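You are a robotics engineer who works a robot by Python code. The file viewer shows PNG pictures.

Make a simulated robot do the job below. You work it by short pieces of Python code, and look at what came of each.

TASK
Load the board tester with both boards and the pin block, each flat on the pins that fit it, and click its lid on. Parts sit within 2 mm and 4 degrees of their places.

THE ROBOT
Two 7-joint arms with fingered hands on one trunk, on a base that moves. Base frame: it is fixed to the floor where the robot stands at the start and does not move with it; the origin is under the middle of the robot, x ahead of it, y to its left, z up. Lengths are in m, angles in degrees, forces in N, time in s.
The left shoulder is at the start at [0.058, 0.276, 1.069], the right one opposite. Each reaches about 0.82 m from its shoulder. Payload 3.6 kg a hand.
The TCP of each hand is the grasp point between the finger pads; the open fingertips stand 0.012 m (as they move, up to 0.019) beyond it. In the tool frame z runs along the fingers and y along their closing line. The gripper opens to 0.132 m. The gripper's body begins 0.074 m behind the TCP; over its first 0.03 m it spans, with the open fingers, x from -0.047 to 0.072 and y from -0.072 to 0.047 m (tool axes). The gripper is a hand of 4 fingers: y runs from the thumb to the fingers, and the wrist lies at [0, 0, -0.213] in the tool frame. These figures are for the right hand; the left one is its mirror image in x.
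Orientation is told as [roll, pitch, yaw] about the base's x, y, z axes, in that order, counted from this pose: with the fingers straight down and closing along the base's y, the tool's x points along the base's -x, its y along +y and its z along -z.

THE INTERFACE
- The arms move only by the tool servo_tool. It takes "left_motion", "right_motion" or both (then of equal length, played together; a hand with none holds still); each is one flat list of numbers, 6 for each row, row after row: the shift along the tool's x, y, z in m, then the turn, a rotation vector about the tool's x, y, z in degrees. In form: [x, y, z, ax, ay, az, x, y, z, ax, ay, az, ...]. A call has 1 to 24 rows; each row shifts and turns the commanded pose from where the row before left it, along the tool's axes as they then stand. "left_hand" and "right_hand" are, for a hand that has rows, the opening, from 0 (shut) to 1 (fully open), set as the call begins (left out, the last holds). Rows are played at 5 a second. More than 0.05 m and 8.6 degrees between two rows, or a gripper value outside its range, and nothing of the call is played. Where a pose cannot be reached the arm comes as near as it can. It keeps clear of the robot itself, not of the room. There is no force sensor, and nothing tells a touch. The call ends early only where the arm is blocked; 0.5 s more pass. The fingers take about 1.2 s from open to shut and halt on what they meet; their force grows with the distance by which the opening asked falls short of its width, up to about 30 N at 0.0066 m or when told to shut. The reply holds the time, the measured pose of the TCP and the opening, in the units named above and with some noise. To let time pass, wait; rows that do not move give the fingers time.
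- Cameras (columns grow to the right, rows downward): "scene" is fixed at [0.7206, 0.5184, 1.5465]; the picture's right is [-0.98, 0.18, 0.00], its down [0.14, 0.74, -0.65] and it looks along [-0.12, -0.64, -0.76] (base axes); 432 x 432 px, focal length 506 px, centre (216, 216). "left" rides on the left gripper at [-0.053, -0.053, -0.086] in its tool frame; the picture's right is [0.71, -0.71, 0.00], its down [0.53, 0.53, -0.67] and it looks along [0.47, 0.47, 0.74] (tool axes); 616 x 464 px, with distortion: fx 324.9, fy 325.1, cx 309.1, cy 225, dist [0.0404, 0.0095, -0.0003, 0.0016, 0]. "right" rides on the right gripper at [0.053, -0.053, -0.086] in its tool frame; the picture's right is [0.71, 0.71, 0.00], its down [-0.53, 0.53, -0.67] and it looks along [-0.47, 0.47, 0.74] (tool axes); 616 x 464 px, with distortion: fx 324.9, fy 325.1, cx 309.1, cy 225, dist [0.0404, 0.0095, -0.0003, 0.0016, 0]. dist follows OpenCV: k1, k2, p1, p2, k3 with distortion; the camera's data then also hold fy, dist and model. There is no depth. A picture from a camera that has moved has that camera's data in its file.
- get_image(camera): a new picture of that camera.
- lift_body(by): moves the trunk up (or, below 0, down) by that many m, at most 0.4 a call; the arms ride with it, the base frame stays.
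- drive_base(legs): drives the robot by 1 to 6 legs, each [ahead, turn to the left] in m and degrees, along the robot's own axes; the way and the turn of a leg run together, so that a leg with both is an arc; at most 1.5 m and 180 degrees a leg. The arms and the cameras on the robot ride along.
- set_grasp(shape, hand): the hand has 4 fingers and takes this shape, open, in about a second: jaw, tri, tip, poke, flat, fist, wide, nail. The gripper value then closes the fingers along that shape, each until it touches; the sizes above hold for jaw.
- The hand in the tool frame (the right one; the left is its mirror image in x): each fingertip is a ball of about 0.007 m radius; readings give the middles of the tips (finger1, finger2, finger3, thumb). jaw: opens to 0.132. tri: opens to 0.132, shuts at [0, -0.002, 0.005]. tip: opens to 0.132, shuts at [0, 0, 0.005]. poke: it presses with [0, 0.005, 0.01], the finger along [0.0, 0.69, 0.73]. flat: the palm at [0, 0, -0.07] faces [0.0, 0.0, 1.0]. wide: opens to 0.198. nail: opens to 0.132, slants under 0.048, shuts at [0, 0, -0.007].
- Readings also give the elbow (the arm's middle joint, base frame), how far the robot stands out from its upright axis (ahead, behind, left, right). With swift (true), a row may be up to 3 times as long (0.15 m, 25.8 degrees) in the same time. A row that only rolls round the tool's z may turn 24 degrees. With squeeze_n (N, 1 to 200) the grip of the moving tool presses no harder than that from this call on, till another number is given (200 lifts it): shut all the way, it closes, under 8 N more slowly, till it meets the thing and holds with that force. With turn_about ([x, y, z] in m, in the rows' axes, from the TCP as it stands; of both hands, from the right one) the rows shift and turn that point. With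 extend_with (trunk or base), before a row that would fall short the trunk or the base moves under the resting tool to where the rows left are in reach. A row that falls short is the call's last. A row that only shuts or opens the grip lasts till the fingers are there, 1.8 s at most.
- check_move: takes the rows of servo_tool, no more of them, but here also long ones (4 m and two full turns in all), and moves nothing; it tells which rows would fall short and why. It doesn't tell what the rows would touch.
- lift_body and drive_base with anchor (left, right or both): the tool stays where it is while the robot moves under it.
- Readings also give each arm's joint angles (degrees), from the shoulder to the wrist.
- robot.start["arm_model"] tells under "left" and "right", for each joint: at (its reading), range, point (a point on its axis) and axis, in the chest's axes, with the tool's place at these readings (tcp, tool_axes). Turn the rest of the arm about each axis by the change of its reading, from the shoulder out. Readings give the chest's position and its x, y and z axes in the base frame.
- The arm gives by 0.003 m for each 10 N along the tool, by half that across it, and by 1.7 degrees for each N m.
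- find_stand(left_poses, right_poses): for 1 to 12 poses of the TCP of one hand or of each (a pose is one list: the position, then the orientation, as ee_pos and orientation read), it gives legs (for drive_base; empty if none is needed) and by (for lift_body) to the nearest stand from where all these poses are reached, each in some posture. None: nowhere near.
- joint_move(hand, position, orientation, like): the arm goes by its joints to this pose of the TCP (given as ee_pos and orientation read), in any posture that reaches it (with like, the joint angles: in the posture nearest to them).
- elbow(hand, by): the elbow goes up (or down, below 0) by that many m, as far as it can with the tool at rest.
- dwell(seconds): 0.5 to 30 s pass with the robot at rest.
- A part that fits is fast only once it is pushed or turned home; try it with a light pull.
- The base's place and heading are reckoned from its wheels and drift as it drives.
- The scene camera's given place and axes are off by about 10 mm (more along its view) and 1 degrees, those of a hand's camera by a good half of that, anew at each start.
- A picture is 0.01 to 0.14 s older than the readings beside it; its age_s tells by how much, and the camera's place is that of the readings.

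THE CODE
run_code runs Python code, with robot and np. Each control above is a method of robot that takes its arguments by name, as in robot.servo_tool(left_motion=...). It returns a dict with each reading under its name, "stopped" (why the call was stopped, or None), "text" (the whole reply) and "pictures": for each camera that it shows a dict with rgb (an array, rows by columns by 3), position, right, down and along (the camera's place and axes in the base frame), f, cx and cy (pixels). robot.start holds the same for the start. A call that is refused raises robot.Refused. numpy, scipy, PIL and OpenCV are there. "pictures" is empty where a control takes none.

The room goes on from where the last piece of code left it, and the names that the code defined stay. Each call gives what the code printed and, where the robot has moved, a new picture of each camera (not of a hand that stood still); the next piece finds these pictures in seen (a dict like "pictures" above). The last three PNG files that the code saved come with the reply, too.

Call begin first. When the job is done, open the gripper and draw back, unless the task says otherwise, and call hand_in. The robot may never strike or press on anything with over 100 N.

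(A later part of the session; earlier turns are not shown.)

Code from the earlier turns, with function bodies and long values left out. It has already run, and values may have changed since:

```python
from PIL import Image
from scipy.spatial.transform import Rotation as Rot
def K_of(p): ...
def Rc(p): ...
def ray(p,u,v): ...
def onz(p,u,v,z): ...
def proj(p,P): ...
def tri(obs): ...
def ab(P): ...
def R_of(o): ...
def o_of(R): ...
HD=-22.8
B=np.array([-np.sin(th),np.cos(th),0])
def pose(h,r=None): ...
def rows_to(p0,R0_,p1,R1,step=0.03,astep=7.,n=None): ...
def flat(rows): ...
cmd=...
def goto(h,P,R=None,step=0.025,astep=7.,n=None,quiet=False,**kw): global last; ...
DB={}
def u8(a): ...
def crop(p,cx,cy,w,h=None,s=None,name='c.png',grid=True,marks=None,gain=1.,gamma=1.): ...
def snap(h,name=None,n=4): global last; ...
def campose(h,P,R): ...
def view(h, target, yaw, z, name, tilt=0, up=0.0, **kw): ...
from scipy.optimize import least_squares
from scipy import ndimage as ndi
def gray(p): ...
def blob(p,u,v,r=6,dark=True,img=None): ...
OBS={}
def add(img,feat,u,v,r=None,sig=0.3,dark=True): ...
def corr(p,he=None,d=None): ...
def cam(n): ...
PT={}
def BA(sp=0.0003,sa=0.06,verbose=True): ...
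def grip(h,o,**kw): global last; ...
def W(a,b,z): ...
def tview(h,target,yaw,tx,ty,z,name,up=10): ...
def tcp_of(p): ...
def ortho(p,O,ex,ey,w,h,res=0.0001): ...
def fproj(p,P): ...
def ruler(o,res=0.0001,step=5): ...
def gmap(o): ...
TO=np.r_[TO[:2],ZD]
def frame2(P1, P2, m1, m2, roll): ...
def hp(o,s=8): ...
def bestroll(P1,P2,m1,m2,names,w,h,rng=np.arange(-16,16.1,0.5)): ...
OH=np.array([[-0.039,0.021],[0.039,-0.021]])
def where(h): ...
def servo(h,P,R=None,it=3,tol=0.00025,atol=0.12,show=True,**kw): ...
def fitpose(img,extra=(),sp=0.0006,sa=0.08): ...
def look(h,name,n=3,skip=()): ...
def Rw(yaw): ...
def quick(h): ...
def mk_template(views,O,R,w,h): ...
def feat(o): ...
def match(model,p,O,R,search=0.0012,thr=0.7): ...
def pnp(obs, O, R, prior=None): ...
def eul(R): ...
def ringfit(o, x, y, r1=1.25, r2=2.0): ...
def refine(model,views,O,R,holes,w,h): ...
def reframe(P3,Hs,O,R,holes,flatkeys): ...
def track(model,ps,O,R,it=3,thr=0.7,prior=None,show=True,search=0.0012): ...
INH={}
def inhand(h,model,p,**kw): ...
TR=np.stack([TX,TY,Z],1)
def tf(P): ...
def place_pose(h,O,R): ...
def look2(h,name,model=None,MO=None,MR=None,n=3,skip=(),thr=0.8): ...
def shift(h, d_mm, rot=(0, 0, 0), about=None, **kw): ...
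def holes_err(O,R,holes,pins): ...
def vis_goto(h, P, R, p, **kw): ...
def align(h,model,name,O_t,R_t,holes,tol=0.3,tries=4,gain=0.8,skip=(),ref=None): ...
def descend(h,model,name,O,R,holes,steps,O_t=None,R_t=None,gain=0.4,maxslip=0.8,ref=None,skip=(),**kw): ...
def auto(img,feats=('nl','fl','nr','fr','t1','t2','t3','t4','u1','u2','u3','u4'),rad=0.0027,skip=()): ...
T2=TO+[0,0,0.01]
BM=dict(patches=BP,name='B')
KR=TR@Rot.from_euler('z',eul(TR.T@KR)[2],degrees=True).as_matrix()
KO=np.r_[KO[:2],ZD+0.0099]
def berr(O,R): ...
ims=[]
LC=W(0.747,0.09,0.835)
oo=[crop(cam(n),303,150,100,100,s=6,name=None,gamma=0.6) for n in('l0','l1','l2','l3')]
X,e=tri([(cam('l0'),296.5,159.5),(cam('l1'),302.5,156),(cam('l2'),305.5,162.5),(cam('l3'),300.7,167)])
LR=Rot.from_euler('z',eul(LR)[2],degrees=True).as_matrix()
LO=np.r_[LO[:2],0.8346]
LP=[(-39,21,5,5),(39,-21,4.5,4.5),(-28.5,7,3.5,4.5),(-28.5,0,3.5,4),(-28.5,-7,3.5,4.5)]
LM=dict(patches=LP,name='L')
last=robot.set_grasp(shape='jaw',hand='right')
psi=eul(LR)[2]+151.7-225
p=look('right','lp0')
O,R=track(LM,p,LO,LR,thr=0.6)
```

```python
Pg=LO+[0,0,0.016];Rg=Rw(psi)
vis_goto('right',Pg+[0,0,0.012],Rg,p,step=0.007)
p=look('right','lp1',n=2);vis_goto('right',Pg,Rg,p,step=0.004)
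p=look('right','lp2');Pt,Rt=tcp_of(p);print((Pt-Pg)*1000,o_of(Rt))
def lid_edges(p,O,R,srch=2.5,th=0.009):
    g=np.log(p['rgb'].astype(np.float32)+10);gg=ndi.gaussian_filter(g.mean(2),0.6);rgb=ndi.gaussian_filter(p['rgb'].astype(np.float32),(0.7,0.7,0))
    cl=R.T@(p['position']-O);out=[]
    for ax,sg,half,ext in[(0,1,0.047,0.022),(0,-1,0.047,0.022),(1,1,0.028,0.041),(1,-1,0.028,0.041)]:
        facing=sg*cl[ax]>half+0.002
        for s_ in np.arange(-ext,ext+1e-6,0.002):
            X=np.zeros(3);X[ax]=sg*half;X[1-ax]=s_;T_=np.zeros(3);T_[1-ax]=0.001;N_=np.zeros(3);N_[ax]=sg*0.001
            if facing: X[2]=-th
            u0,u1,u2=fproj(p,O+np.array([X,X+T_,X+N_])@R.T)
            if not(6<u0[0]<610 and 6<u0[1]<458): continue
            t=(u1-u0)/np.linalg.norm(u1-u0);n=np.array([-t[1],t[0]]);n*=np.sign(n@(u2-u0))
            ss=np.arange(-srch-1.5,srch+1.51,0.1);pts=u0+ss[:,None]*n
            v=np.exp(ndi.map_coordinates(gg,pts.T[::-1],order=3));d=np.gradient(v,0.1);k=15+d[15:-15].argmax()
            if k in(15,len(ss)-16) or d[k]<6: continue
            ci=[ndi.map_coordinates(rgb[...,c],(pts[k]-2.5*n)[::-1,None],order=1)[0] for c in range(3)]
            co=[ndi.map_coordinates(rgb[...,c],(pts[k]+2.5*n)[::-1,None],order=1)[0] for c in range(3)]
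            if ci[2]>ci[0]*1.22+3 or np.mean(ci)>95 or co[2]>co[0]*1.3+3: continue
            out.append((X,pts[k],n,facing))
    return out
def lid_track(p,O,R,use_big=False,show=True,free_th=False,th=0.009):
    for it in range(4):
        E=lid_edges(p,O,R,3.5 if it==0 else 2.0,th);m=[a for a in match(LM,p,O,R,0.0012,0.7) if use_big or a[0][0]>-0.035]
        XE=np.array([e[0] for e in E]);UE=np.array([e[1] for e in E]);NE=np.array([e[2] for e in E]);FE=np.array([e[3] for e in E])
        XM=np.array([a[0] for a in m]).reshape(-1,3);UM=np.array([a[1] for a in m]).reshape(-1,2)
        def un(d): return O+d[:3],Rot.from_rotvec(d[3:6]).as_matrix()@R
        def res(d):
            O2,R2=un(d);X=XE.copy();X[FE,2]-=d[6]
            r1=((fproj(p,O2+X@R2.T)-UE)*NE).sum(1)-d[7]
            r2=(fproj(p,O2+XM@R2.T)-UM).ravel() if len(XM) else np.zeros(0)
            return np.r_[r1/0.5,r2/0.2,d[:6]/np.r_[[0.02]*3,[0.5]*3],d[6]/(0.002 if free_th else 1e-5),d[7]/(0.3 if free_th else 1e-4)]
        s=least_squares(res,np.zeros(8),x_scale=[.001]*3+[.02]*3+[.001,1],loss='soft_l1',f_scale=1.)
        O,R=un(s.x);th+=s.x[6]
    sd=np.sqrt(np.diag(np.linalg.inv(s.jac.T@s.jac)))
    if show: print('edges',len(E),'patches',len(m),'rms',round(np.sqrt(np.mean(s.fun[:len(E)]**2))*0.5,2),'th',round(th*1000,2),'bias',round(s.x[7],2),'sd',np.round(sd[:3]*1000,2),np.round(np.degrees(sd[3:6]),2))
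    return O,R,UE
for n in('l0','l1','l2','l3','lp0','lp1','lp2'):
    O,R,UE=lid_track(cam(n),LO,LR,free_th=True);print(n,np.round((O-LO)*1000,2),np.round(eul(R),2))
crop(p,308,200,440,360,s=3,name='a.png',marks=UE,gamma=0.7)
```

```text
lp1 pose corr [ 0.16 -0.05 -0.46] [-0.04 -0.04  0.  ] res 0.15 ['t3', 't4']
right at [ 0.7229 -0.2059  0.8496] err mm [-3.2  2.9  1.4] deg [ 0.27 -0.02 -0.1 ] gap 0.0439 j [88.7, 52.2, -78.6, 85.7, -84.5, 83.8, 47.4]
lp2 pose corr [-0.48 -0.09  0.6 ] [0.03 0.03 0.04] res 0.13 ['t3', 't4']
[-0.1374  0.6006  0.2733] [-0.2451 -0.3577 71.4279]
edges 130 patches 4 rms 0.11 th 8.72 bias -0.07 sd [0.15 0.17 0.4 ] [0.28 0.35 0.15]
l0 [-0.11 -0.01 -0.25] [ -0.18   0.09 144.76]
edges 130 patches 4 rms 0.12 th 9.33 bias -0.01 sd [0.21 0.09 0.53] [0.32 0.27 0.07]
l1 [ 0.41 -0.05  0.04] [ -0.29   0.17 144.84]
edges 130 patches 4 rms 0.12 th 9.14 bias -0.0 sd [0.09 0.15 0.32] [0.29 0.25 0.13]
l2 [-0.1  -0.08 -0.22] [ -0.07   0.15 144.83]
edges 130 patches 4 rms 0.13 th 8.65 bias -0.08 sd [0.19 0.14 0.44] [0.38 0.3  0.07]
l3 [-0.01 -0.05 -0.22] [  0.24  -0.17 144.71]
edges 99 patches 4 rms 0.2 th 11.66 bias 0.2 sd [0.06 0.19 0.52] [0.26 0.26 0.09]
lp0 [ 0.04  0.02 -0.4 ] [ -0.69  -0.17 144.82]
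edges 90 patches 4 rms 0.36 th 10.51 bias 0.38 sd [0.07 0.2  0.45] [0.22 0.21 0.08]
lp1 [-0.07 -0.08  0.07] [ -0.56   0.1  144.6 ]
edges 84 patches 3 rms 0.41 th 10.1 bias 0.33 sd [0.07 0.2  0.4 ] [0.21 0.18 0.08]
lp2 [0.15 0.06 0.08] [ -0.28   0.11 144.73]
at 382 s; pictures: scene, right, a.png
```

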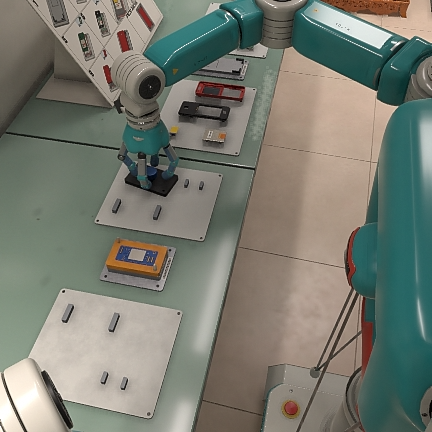

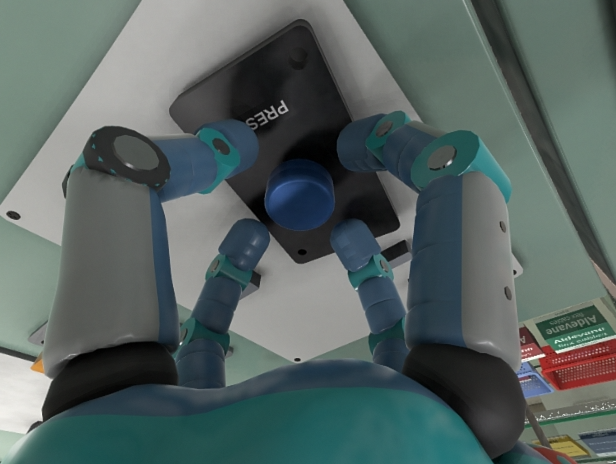

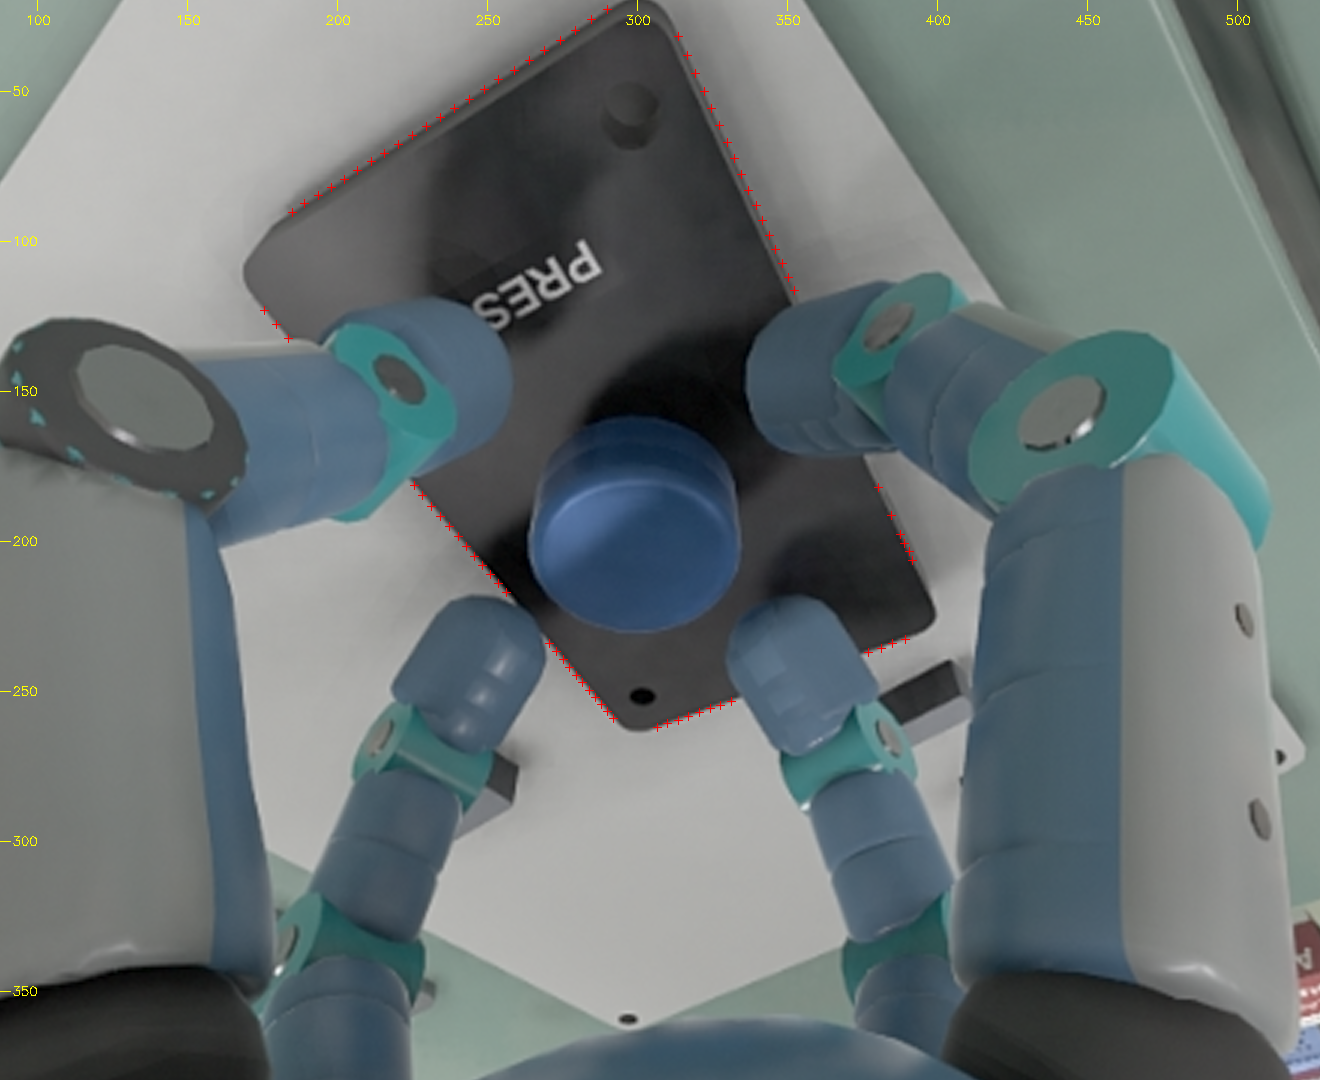

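```python
grip('right',0.0,squeeze_n=20)
p=look('right','lp3');O,R,UE=lid_track(p,LO,LR);Pt,Rt=tcp_of(p);INH['right']=(Rt.T@(O-Pt),Rt.T@R)
print((O-LO)*1000,eul(R),INH['right'][0]*1000,eul(INH['right'][1]),p['tips'])
def lid_inhand(p,**kw):
    Pt,Rt=tcp_of(p);t,Rr=INH['right'];O,R,UE=lid_track(p,Pt+Rt@t,Rt@Rr,**kw);INH['right']=(Rt.T@(O-Pt),Rt.T@R)
    print('in tool',np.round(INH['right'][0]*1000,2),np.round(eul(INH['right'][1]),2),'| tester frame',np.round(tf(O)*1000,2),np.round(eul(TR.T@R),2));return O,R,UE
goto('right',cmd['right'][0]+[0,0,0.016],step=0.004,quiet=True)
p=look('right','lp4');O,R,UE=lid_inhand(p);print(p['tips'],last['right_finger_gap'])
crop(p,308,200,440,360,s=3,name='a.png',marks=UE,gamma=0.7)
```

```text
gap 0.0215 [[0.0177, -0.0002, 0.0042], [0.0002, 0.0169, 0.005], [-0.0153, 0.0002, 0.0045], [0.0006, -0.0159, 0.0043]] None
lp3 pose corr [-0.38  0.1   0.51] [0.06 0.02 0.06] res 0.44 ['fl', 't2', 't3', 't4']
edges 70 patches 4 rms 0.29 th 9.0 bias 0.0 sd [0.05 0.06 0.11] [0.21 0.17 0.09]
[-0.47    0.6876 -0.7197] [ -0.1569  -0.7045 145.7063] [ 0.3924  0.3881 16.6596] [-179.7278    0.8268  105.7507] [[ 0.0177 -0.0002  0.0042]
 [ 0.0002  0.0169  0.005 ]
 [-0.0153  0.0002  0.0045]
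 [ 0.0006 -0.0159  0.0043]]
lp4 pose corr [-0.2  -0.1  -0.81] [-0.04  0.02  0.05] res 0.41 ['fl', 't2', 't3', 't4']
edges 53 patches 4 rms 0.44 th 9.0 bias 0.0 sd [0.09 0.07 0.19] [0.36 0.33 0.09]
in tool [ 0.41  0.61 16.91] [179.95   0.68 105.73] | tester frame [  35.69 -195.98   10.39] [ -0.52  -0.55 168.1 ]
[[ 0.0181 -0.0006  0.005 ]
 [-0.0003  0.0157  0.0056]
 [-0.0153  0.0002  0.0045]
 [ 0.     -0.0161  0.0052]] 0.0212
at 389 s; pictures: scene, right, a.png
```

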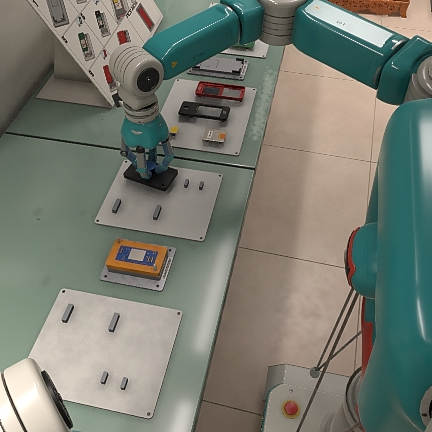

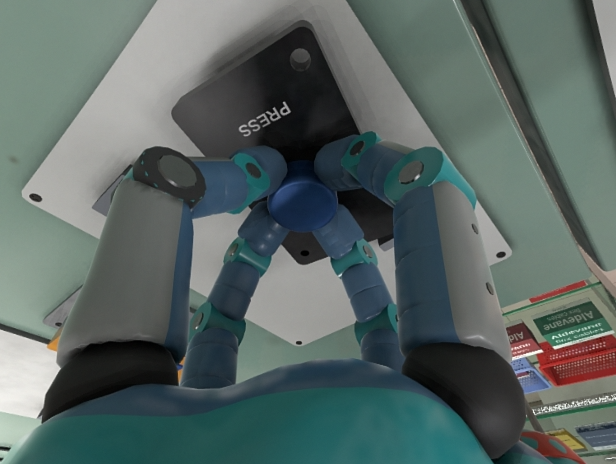

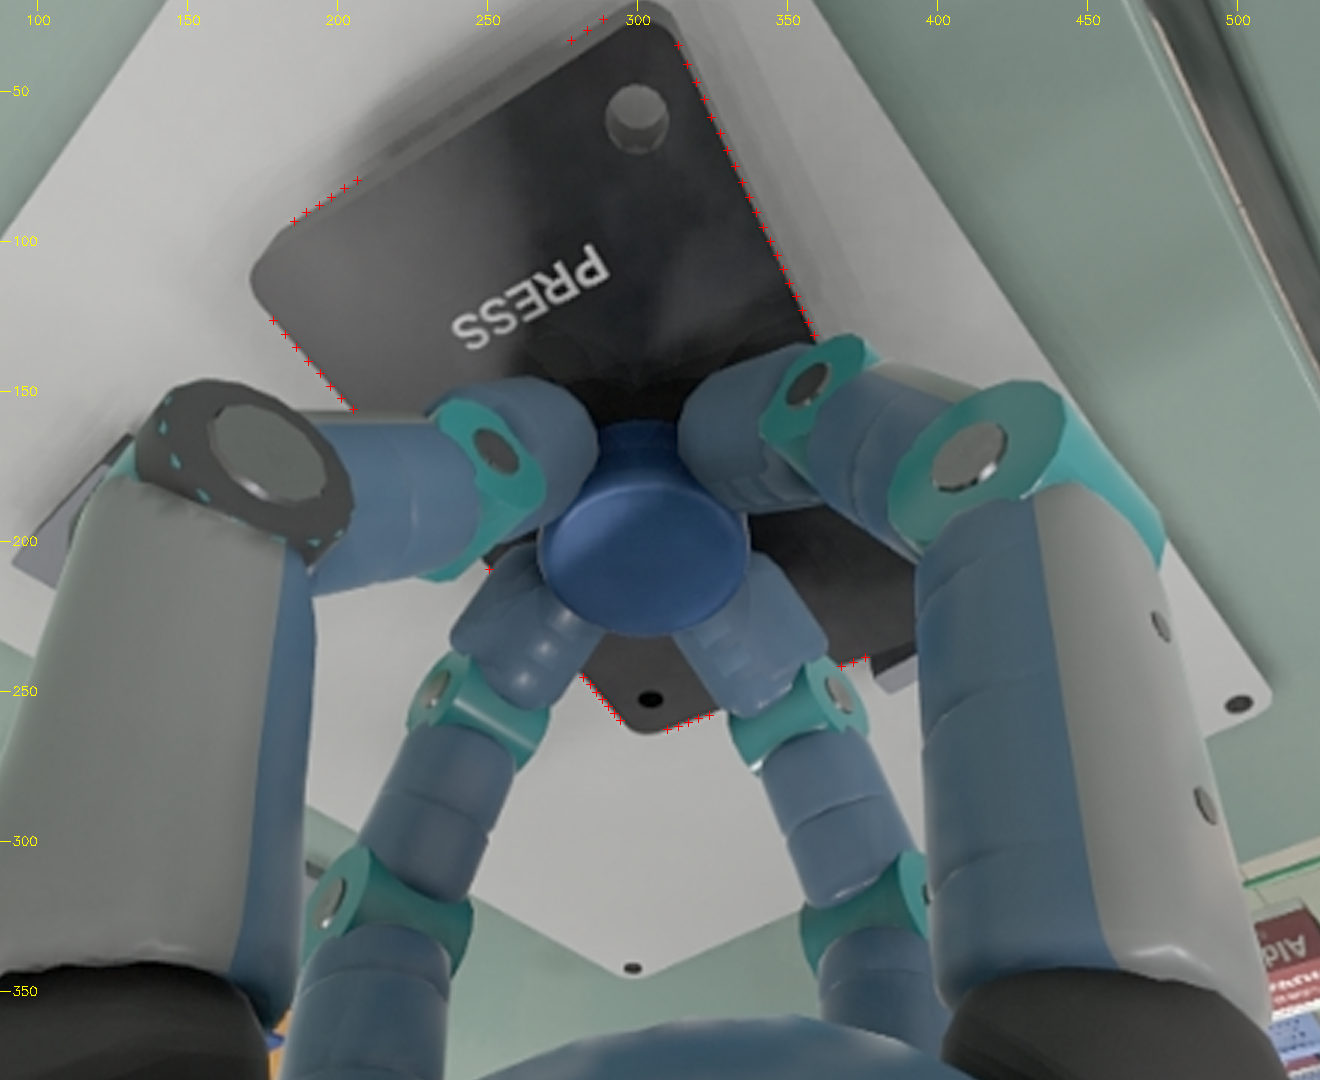

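```python
def lid_edges2(p,O,R,srch):
    gg=ndi.gaussian_filter(p['rgb'].astype(np.float32).mean(2),0.5);rgb=ndi.gaussian_filter(p['rgb'].astype(np.float32),(0.7,0.7,0))
    cl=R.T@(p['position']-O);out=[]
    def probe(X,T_,N_,kind,sign,dmin,sr):
        u0,u1,u2=fproj(p,O+np.array([X,X+T_*1e-4,X+N_*1e-4])@R.T)
        if not(6<u0[0]<610 and 6<u0[1]<458): return
        t=(u1-u0)/np.linalg.norm(u1-u0);n=np.array([-t[1],t[0]]);n*=np.sign(n@(u2-u0))
        ss=np.arange(-sr-1,sr+1.01,0.1);pts=u0+ss[:,None]*n
        v=np.mean([ndi.map_coordinates(gg,(pts+j*t).T[::-1],order=3) for j in((-1,0,1) if kind<2 else (0,))],0);d=np.gradient(v,0.1);d=np.abs(d) if sign==0 else d*sign
        k=10+d[10:-10].argmax()
        if k in(10,len(ss)-11) or d[k]<dmin: return
        if kind<2:
            ci=[ndi.map_coordinates(rgb[...,c],(pts[k]-2.5*n)[::-1,None],order=1)[0] for c in range(3)];co=[ndi.map_coordinates(rgb[...,c],(pts[k]+2.5*n)[::-1,None],order=1)[0] for c in range(3)]
            if ci[2]>ci[0]*1.22+3 or np.mean(ci)>95 or co[2]>co[0]*1.3+3: return
        out.append((X,pts[k],n,kind,N_))
    for ax,sg,half,ext in[(0,1,0.047,0.022),(0,-1,0.047,0.022),(1,1,0.028,0.041),(1,-1,0.028,0.041)]:
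        ov=sg*cl[ax]-half
        if 0<ov<0.012: continue
        for s_ in np.arange(-ext,ext+1e-6,0.002):
            X=np.zeros(3);X[ax]=sg*half;X[1-ax]=s_;T_=np.zeros(3);T_[1-ax]=1;N_=np.zeros(3);N_[ax]=sg
            if ov>0: probe(X,T_,N_,1,0,2.5,min(srch,1.5))
            else: probe(X,T_,N_,0,1,6,srch)
    for c,r_,kind in((OH[0],0.0032,2),(OH[1],0.00215,3)):
        for a in np.linspace(0,2*np.pi,20,endpoint=False):
            N_=np.array([np.cos(a),np.sin(a),0]);probe(np.r_[c,0]+r_*N_,np.array([-N_[1],N_[0],0]),N_,kind,0,2.5,min(srch,1.5))
    return out
def lid_track(p,O,R,show=True,**kw):
    ps=p if isinstance(p,list) else [p]
    for it in range(4):
        D=[]
        for q in ps:
            E=lid_edges2(q,O,R,3.0 if it==0 else 1.8);m=[a for a in match(LM,q,O,R,0.0012,0.7) if abs(a[0][0])<0.035]
            D.append((q,np.array([e[0] for e in E]),np.array([e[1] for e in E]),np.array([e[2] for e in E]),np.array([e[3] for e in E]),np.array([e[4] for e in E]),np.array([a[0] for a in m]).reshape(-1,3),np.array([a[1] for a in m]).reshape(-1,2)))
        def un(d): return O+d[:3],Rot.from_rotvec(d[3:6]).as_matrix()@R
        def res(d):
            O2,R2=un(d);o=[]
            for q,XE,UE,NE,KE,NN,XM,UM in D:
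                X=XE+NN*np.array([0,0,d[6],d[7]])[KE][:,None]
                o.append(((fproj(q,O2+X@R2.T)-UE)*NE).sum(1)/0.4)
                if len(XM): o.append((fproj(q,O2+XM@R2.T)-UM).ravel()/0.3)
            return np.concatenate(o+[d[:6]/np.r_[[0.02]*3,[0.5]*3],d[6:]/0.0003])
        s=least_squares(res,np.zeros(8),x_scale=[.001]*3+[.02]*3+[.001]*2,loss='soft_l1',f_scale=1.);O,R=un(s.x)
    sd=np.sqrt(np.diag(np.linalg.inv(s.jac.T@s.jac)))
    if show: print('edges',[np.bincount(d[4]).tolist() for d in D],'rms',round(np.sqrt(np.mean(s.fun[:len(D[0][1])]**2))*0.4,2),'dr',np.round(s.x[6:]*1000,2),'sd',np.round(sd[:3]*1000,2),np.round(np.degrees(sd[3:6]),2))
    return O,R,D[0][2]
for n in('l0','l1','l2','l3','lp0','lp1','lp2','lp3'):
    O,R,UE=lid_track(cam(n),LO,LR@Rot.from_euler('z',1 if n=='lp3' else 0,degrees=True).as_matrix());print(n,np.round((O-LO)*1000,2),np.round(eul(R),2))
O,R,UE=lid_inhand(cam('lp4'))
goto('right',cmd['right'][0]+[0,0,0.06],step=0.012,quiet=True)
goto('right',cmd['right'][0]+B*0.09,Rot.from_euler('z',96,degrees=True).as_matrix()@cmd['right'][1],step=0.012,astep=6,quiet=True)
p=look('right','lp5',n=2);O,R,UE=lid_inhand(p)
P1,R1=place_pose('right',TO+[0,0,0.065],TR);vis_goto('right',P1,R1,p,step=0.012,astep=6)
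p=look('right','lq0');O,R,UE=lid_inhand(p);print(last['right_joint angles'])
crop(p,308,200,440,360,s=3,name='a.png',marks=list(UE)+list(fproj(p,[PT[f] for f in('Pn','Pf','nl','fl','fr','nr')])),gamma=0.7)
```

```text
edges [[88, 42, 20, 20]] rms 0.1 dr [-0.03 -0.04] sd [0.06 0.06 0.15] [0.19 0.16 0.1 ]
l0 [-0.03  0.08 -0.44] [ -0.01   0.07 144.78]
edges [[107, 23, 20, 20]] rms 0.11 dr [-0.   -0.07] sd [0.06 0.04 0.15] [0.19 0.21 0.05]
l1 [ 0.37 -0.05 -0.35] [ -0.4   -0.04 144.86]
edges [[88, 42, 20, 20]] rms 0.14 dr [-0.1  -0.02] sd [0.06 0.07 0.16] [0.19 0.16 0.1 ]
l2 [-0.05 -0.14 -0.41] [ -0.03  -0.01 144.8 ]
edges [[107, 22, 20, 20]] rms 0.15 dr [-0.21  0.01] sd [0.07 0.05 0.16] [0.23 0.19 0.05]
l3 [ 0.08 -0.13 -0.51] [  0.18  -0.08 144.76]
edges [[53, 19, 10, 20]] rms 0.26 dr [-0.01 -0.05] sd [0.04 0.09 0.22] [0.25 0.17 0.07]
lp0 [ 0.2  -0.29  0.03] [  0.2    0.11 144.87]
edges [[44, 18, 18, 20]] rms 0.18 dr [ 0.02 -0.02] sd [0.03 0.07 0.16] [0.18 0.13 0.04]
lp1 [-0.02 -0.08 -0.16] [  0.03   0.08 144.83]
edges [[38, 18, 16, 20]] rms 0.16 dr [-0. -0.] sd [0.03 0.08 0.16] [0.18 0.12 0.05]
lp2 [ 0.16  0.01 -0.11] [ -0.     0.11 144.87]
edges [[28, 17, 16, 20]] rms 0.25 dr [-0.02 -0.01] sd [0.03 0.08 0.15] [0.17 0.13 0.06]
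lp3 [-0.71  0.19 -0.19] [ -0.52  -0.09 145.39]
edges [[24, 19, 20, 20]] rms 0.1 dr [ 0.08 -0.05] sd [0.03 0.07 0.16] [0.19 0.13 0.04]
in tool [ 1.14  0.47 15.81] [-179.73   -0.11  106.09] | tester frame [  35.88 -196.71   11.49] [ -0.21   0.24 167.73]
lp5 pose corr [ 0.02  0.14 -0.19] [ 0.02 -0.02  0.02] res 0.1 ['nr', 't1', 't2', 't3']
edges [[28, 15, 19, 20]] rms 0.17 dr [ 0.02 -0.05] sd [0.07 0.03 0.14] [0.1  0.16 0.05]
in tool [ 1.15  0.48 15.86] [-179.36   -0.17  106.04] | tester frame [  38.89 -106.86   73.08] [  0.45   0.48 -96.12]
lq0 pose corr [ 0.54 -0.53  0.09] [-0.03 -0.04 -0.01] res 0.09 ['fl', 'nr', 'u1']
edges [[27, 22, 16, 20]] rms 0.17 dr [ 0.   -0.01] sd [0.03 0.07 0.14] [0.16 0.11 0.05]
in tool [ 1.19  0.55 15.87] [-179.14    0.11  106.05] | tester frame [ 0.42  0.58 64.6 ] [ 0.22 -0.8  -0.11]
[98.4, 26.0, -69.8, 75.2, -85.9, 95.5, -126.6]
at 400 s; pictures: scene, right, a.png
```

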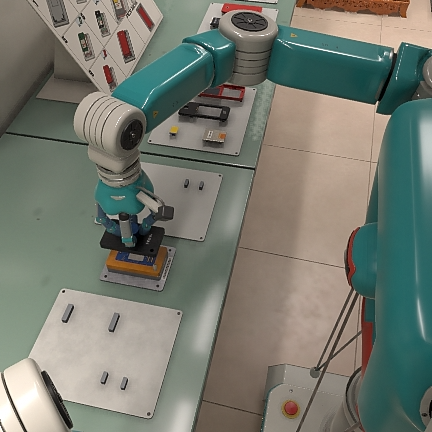

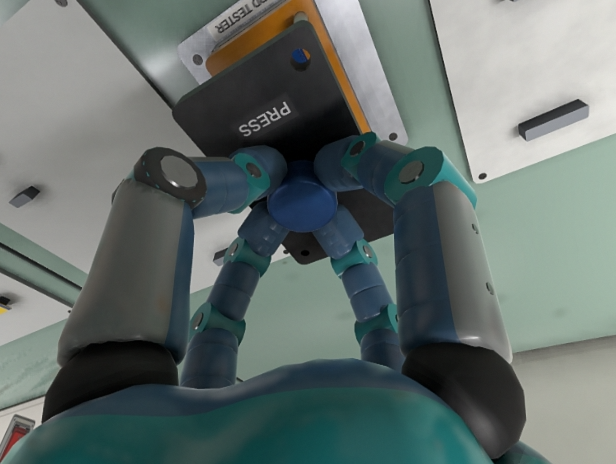

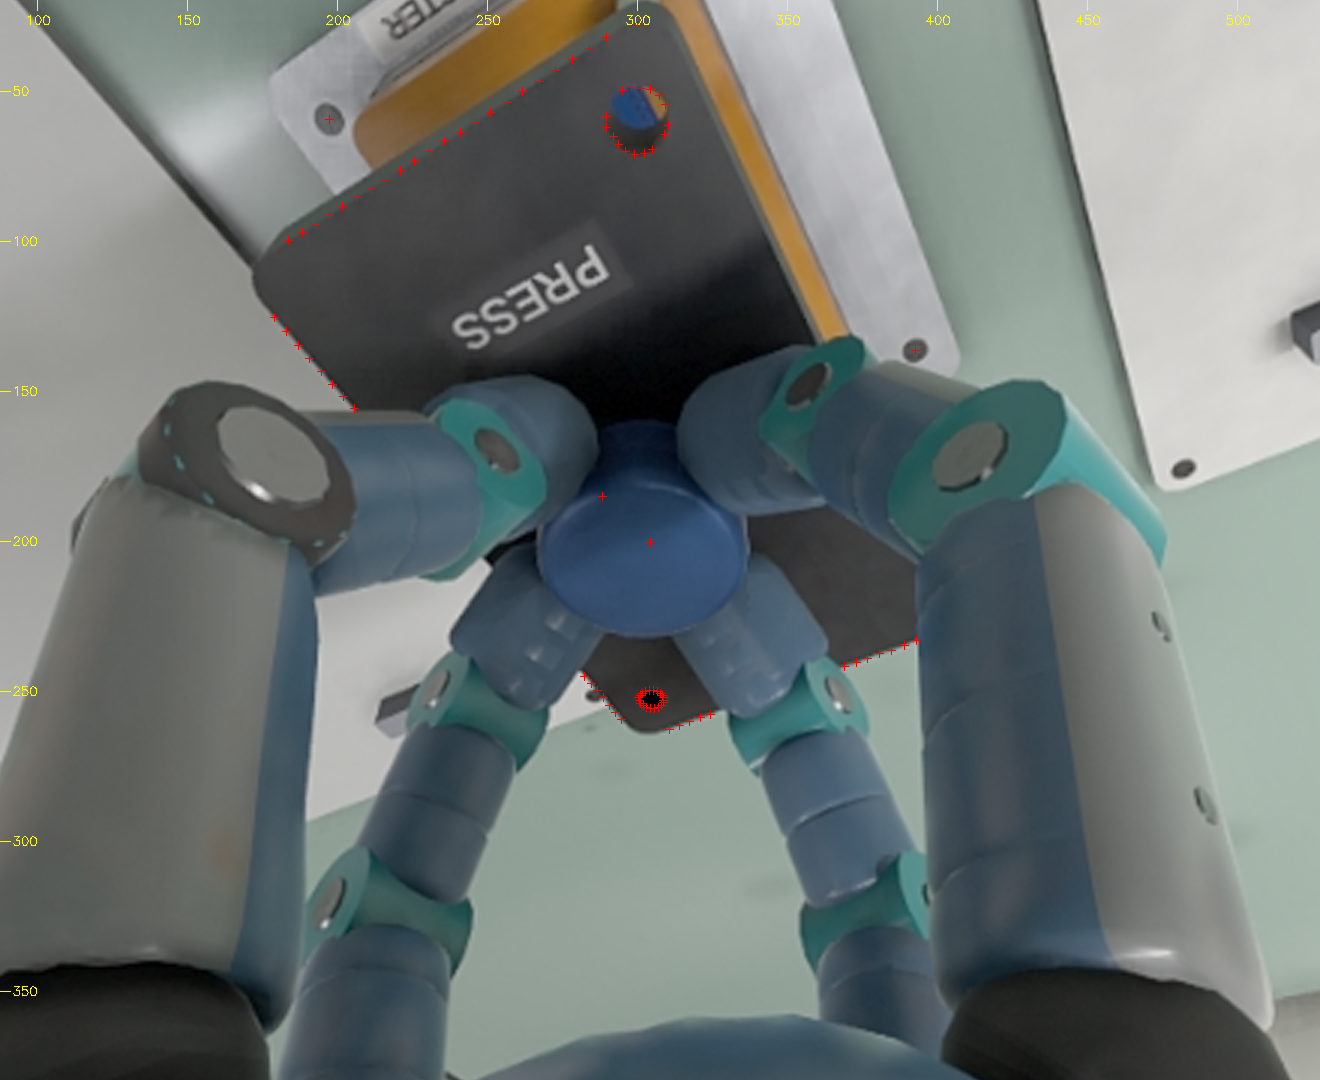

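```python
INH['right']=(INH['right'][0],Rot.from_euler('xyz',[-179.45,-0.05,106.05],degrees=True).as_matrix())
P1,R1=place_pose('right',TO+[0,0,0.0355],TR);vis_goto('right',P1,R1,p,step=0.007)
p=look('right','lq1');O,R,UE=lid_inhand(p);print(holes_err(O,R,OH,OH))
crop(p,308,180,440,360,s=3,name='a.png',marks=list(fproj(p,[PT[f] for f in('Pn','Pf','nl','fl','fr','nr','u1','t4')])),gamma=0.7)
```

```text
lq1 pose corr [-0.54 -0.81  0.92] [-0.04  0.01 -0.06] res 0.25 ['nr', 't3', 't4', 'u1']
edges [[27, 21, 20, 20]] rms 0.27 dr [-0.01 -0.  ] sd [0.03 0.06 0.13] [0.17 0.1  0.04]
in tool [ 1.12  0.62 15.89] [-179.24   -0.18  106.19] | tester frame [ 0.05  1.05 35.84] [ 0.49  0.26 -0.31]
[[ 0.17  1.26 36.2 ]
 [-0.06  0.84 35.48]]
at 403 s; pictures: scene, right, a.png
```

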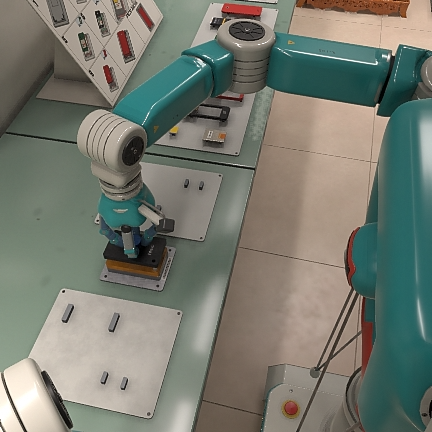

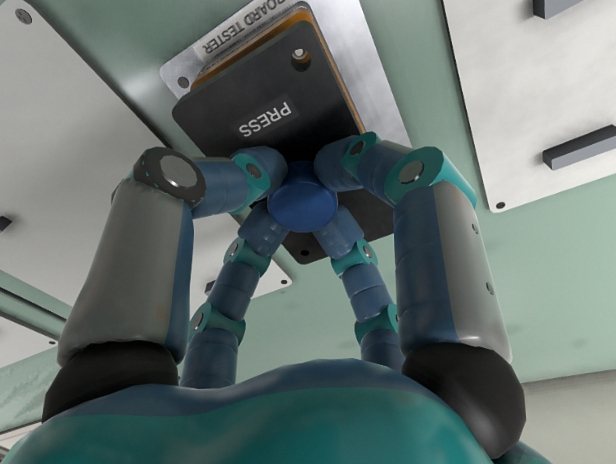

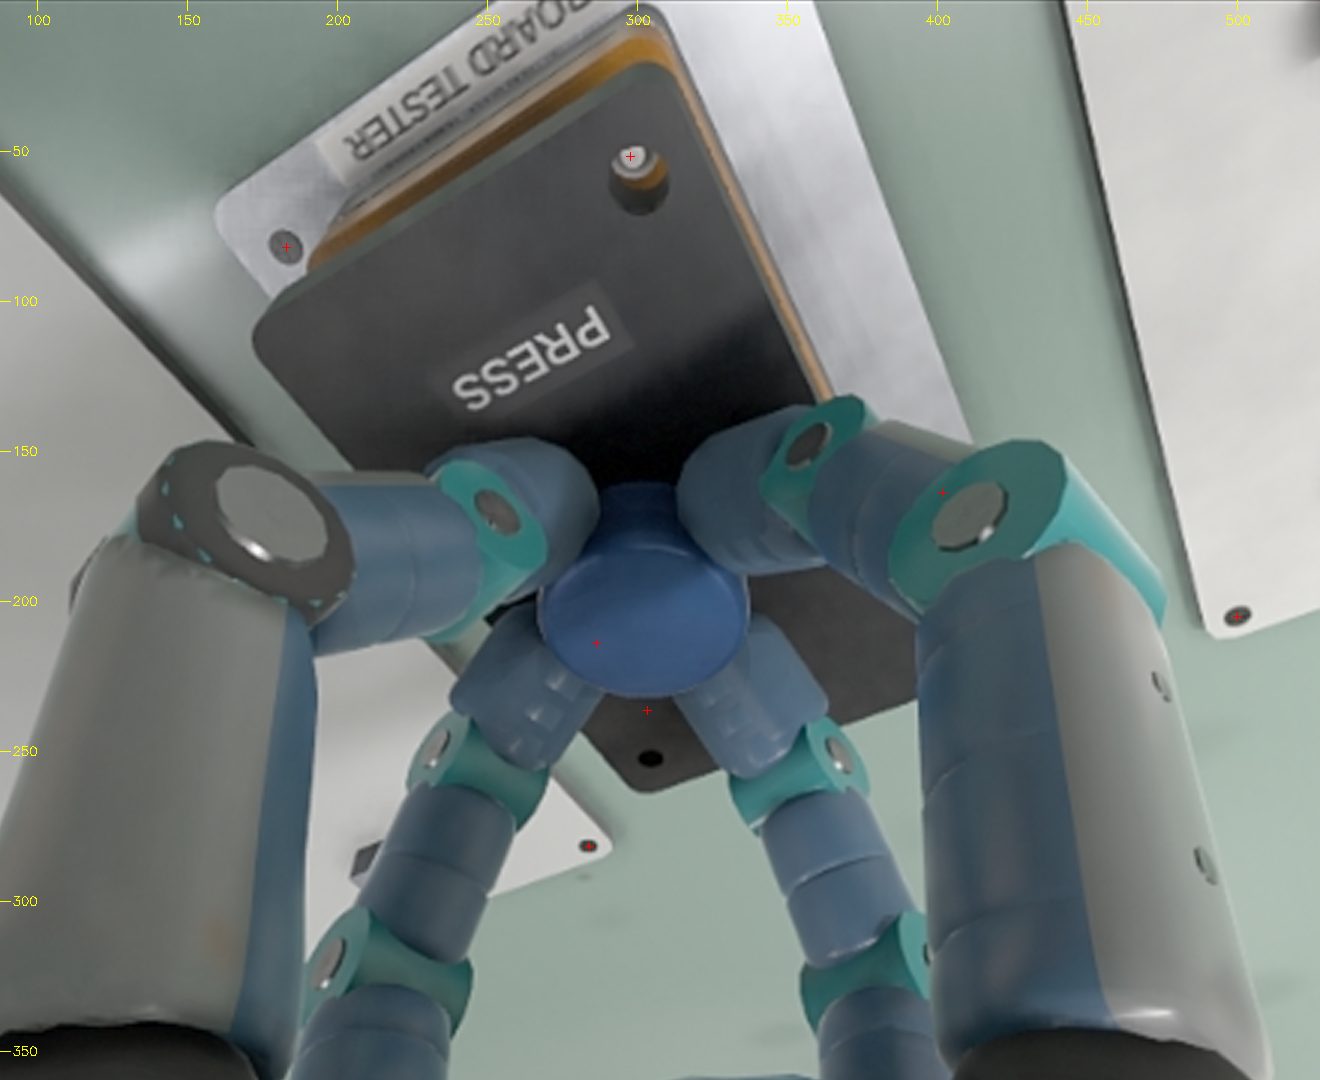

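```python
shift('right',[0,-0.8,-1.5],[-0.2,0,0.25],about=O,n=2)
p=look('right','lq2',n=2);O,R,UE=lid_inhand(p,show=False);e=holes_err(O,R,OH,OH);print(e.tolist())
for k in range(8):
    m=e.mean(0);err=np.hypot(e[:,0],e[:,1]).max();z0=m[2]
    if m[2]<25.5: break
    if err<0.75 or m[2]<31: d=[-0.3*m[0],-0.3*m[1],-2.5]
    else: d=[-0.65*m[0],-0.65*m[1],0]
    shift('right',d,n=2)
    p=look('right','lq2',n=2);O,R,UE=lid_inhand(p,show=False);e=holes_err(O,R,OH,OH);print('>>',np.round(d,2),e.tolist())
    if abs(e[0,2]-e[1,2])>1.8 or (d[2]<0 and e.mean(0)[2]-z0>-1.0): print('resists');break
crop(p,308,160,340,300,s=4,name='a.png',marks=list(fproj(p,[PT[f] for f in('Pn','Pf','nr')])),gamma=0.7)
```

```text
lq2 pose corr [-0.16  0.61 -0.73] [ 0.07 -0.02 -0.09] res 0.18 ['nr', 't3', 't4', 'u1']
in tool [ 1.15  0.62 15.87] [-179.35   -0.18  106.2 ] | tester frame [ 0.2  -0.31 34.69] [-0.09  0.24 -0.3 ]
[[0.31, -0.1, 34.82], [0.09, -0.52, 34.56]]
lq2 pose corr [ 0.61  0.54 -0.11] [ 0.03 -0.03  0.02] res 0.17 ['nr', 't3', 't4', 'u1']
in tool [ 1.15  0.55 15.81] [-179.25   -0.23  106.14] | tester frame [-0.03 -0.6  31.85] [ 0.06  0.27 -0.23]
>> [-0.06  0.09 -2.5 ] [[0.06, -0.44, 32.06], [-0.11, -0.76, 31.65]]
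lq2 pose corr [ 0.75 -0.71  0.91] [-0.04 -0.05 -0.01] res 0.25 ['nr', 't3', 't4', 'u1']
in tool [ 1.12  0.49 15.79] [-179.19   -0.32  106.08] | tester frame [-0.36  0.21 32.64] [ 0.1   0.34 -0.17]
>> [0.02 0.39 0.  ] [[-0.3, 0.32, 32.91], [-0.42, 0.09, 32.37]]
lq2 pose corr [0.78 0.57 0.53] [ 0.02 -0.06 -0.07] res 0.27 ['nr', 't3', 't4', 'u1']
in tool [ 1.11  0.54 15.93] [-178.72    0.13  105.99] | tester frame [ 0.19 -0.15 29.81] [ 0.62 -0.12 -0.06]
>> [ 0.11 -0.06 -2.5 ] [[0.21, -0.12, 29.95], [0.17, -0.19, 29.67]]
lq2 pose corr [-0.49  0.23  0.07] [ 0.02  0.01 -0.06] res 0.21 ['nr', 't3', 't4', 'u1']
in tool [ 1.12  0.54 15.95] [-178.76    0.16  105.98] | tester frame [ 0.22 -0.22 27.54] [ 0.53 -0.11 -0.06]
>> [-0.06  0.05 -2.5 ] [[0.24, -0.18, 27.67], [0.19, -0.27, 27.42]]
lq2 pose corr [ 0.13 -0.13  0.94] [ 0.01 -0.04  0.  ] res 0.25 ['nr', 't4', 'u1']
in tool [ 1.09  0.55 16.03] [-178.84    0.22  105.97] | tester frame [-0.05  0.08 24.75] [ 0.39 -0.27 -0.04]
>> [-0.06  0.07 -2.5 ] [[-0.04, 0.1, 24.7], [-0.06, 0.05, 24.79]]
at 415 s; pictures: scene, right, a.png
```

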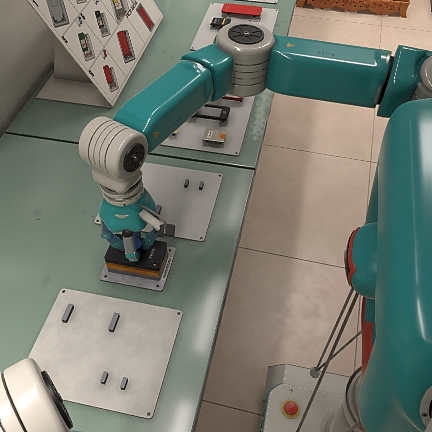

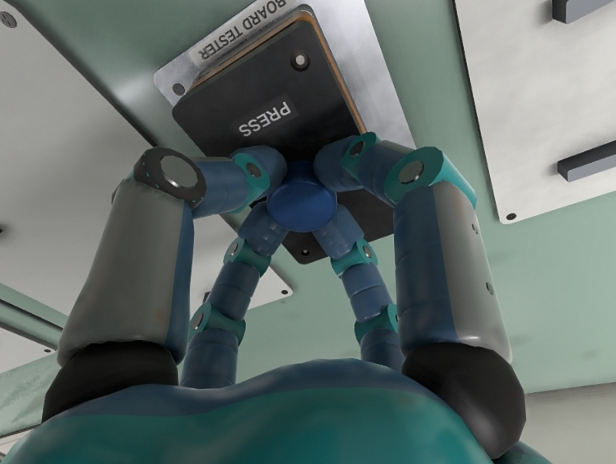

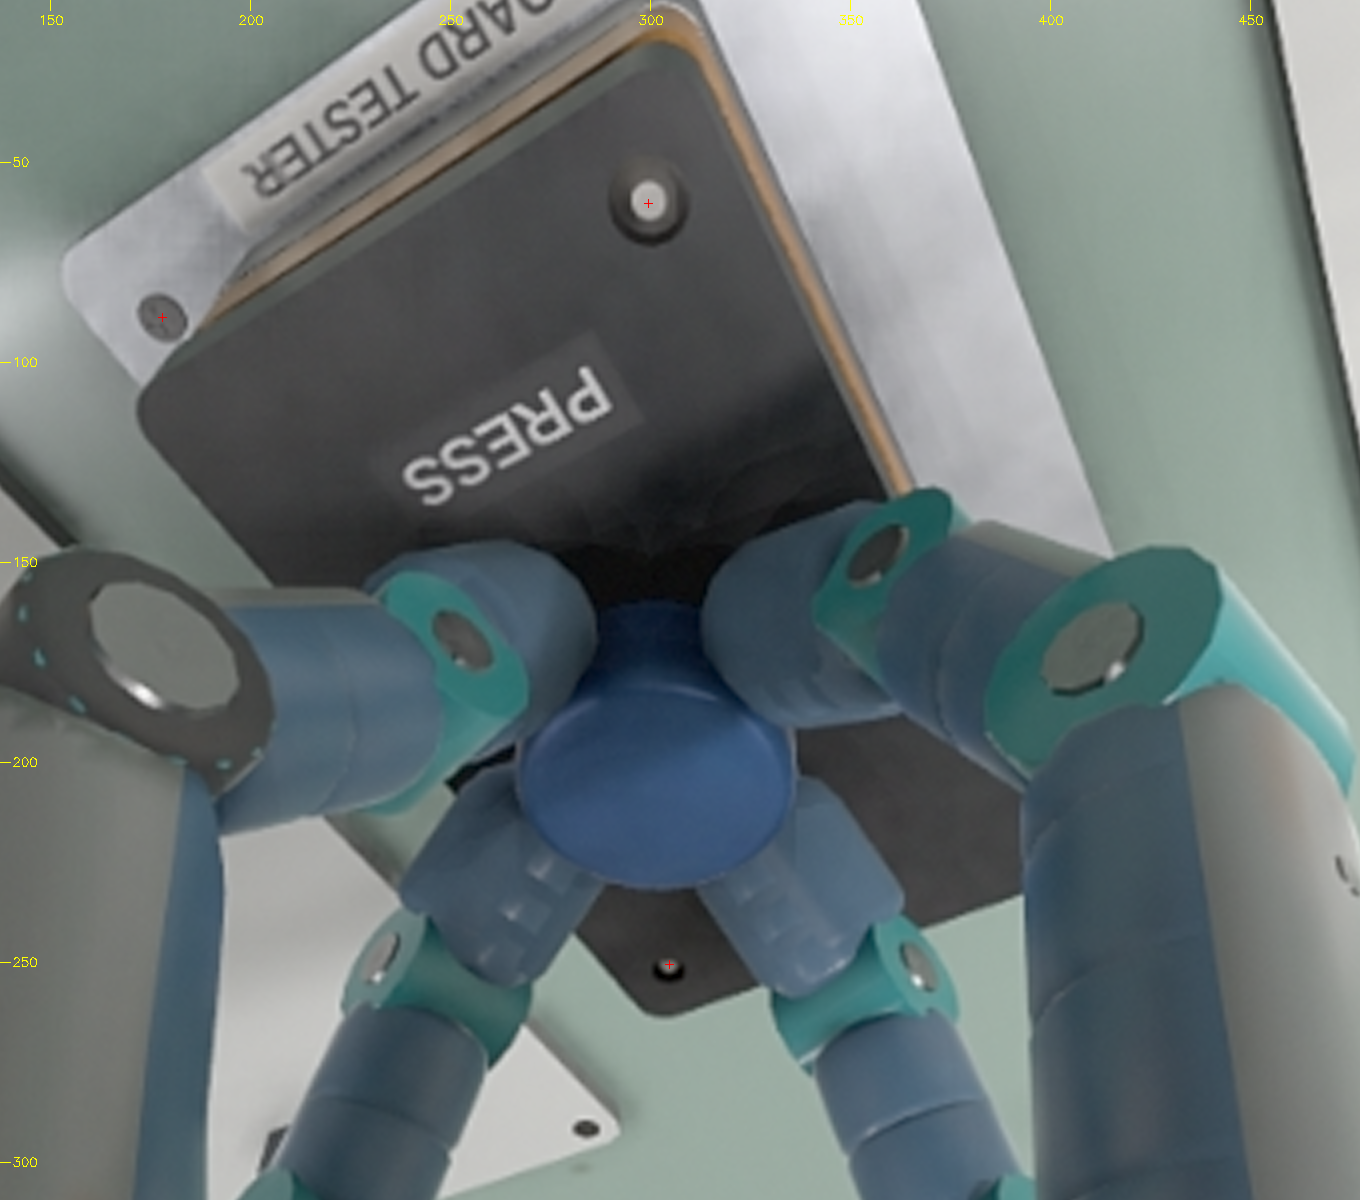

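```python
zc0=tf(cmd['right'][0])[2]-tf(tcp_of(p)[0])[2]
for k in range(5):
    z0=tf(O)[2]
    shift('right',[0,0,-1.5],n=2)
    p=look('right','lq3',n=2,skip=('nr',));O,R,UE=lid_inhand(p,show=False)
    lag=(tf(tcp_of(p)[0])[2]-tf(cmd['right'][0])[2]+zc0)*1000
    print('>> top',round(tf(O)[2]*1000,2),'lag',round(lag,2),holes_err(O,R,OH,OH).tolist())
    if lag>1.8 or INH['right'][0][2]<0.0150: break
crop(p,308,160,340,300,s=4,name='a.png',marks=list(fproj(p,[PT[f] for f in('Pn','Pf','nr')])),gamma=0.7)
```

```text
right at [ 0.7665 -0.0118  0.8776] err mm [0.9 2.6 3.5] deg [ 0.   -0.27 -0.38] gap 0.0208 j [94.8, 25.1, -71.9, 75.6, -88.1, 92.5, -126.6]
lq3 pose corr [ 0.19  0.92 -0.15] [ 0.07 -0.01  0.02] res 0.15 ['t4', 'u1']
in tool [ 1.12  0.53 15.91] [-178.63   -0.17  106.14] | tester frame [ 0.19 -0.21 23.6 ] [ 0.63  0.16 -0.2 ]
>> top 23.6 lag 0.23 [[0.26, -0.08, 23.94], [0.11, -0.34, 23.26]]
lq3 pose corr [ 0.34 -0.7   0.35] [-0.03 -0.04 -0.03] res 0.12 ['t4', 'u1']
in tool [ 0.79  0.58 16.24] [-179.07    0.1   105.86] | tester frame [ 0.03  0.04 22.1 ] [ 0.16 -0.1   0.1 ]
>> top 22.1 lag 0.56 [[-0.01, -0.03, 22.09], [0.07, 0.11, 22.11]]
right at [ 0.7644 -0.012   0.8752] err mm [-1.2  2.4  4.1] deg [ 0.   -0.27 -0.38] gap 0.021 j [94.6, 25.0, -72.0, 75.7, -88.3, 92.3, -126.5]
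lq3 pose corr [ 0.76 -0.22  0.65] [-0.02 -0.06  0.01] res 0.08 ['t4', 'u1']
in tool [ 1.08  0.62 15.96] [-178.9    -0.    105.95] | tester frame [-0.02  0.35 20.9 ] [ 0.33 -0.11 -0.1 ]
>> top 20.9 lag 0.58 [[0.02, 0.42, 20.95], [-0.06, 0.29, 20.86]]
right at [ 0.7648 -0.013   0.8742] err mm [-0.8  1.4  4.6] deg [ 0.   -0.27 -0.38] gap 0.021 j [94.5, 24.9, -72.1, 75.4, -88.4, 92.1, -126.7]
lq3 pose corr [0.52 0.11 0.56] [ 0.01 -0.06  0.  ] res 0.11 ['t4', 'u1']
in tool [ 0.9   0.59 16.28] [-178.92    0.06  105.99] | tester frame [ 0.93 -0.11 18.99] [ 0.37 -0.03 -0.03]
>> top 18.99 lag 0.49 [[0.94, -0.09, 19.1], [0.92, -0.12, 18.88]]
right at [ 0.7645 -0.0127  0.8718] err mm [-1.1  1.7  3.7] deg [-0.01 -0.37 -0.38] gap 0.021 j [94.4, 24.8, -72.2, 75.5, -88.5, 92.0, -126.7]
lq3 pose corr [ 0.46 -0.21  0.6 ] [-0.02 -0.05 -0.  ] res 0.09 ['t4', 'u1']
in tool [ 0.68  0.6  16.24] [-178.96    0.16  105.98] | tester frame [ 0.73 -0.1  18.08] [ 0.29 -0.16 -0.04]
>> top 18.08 lag 1.03 [[0.75, -0.08, 18.08], [0.72, -0.13, 18.08]]
at 425 s; pictures: scene, right, a.png
```

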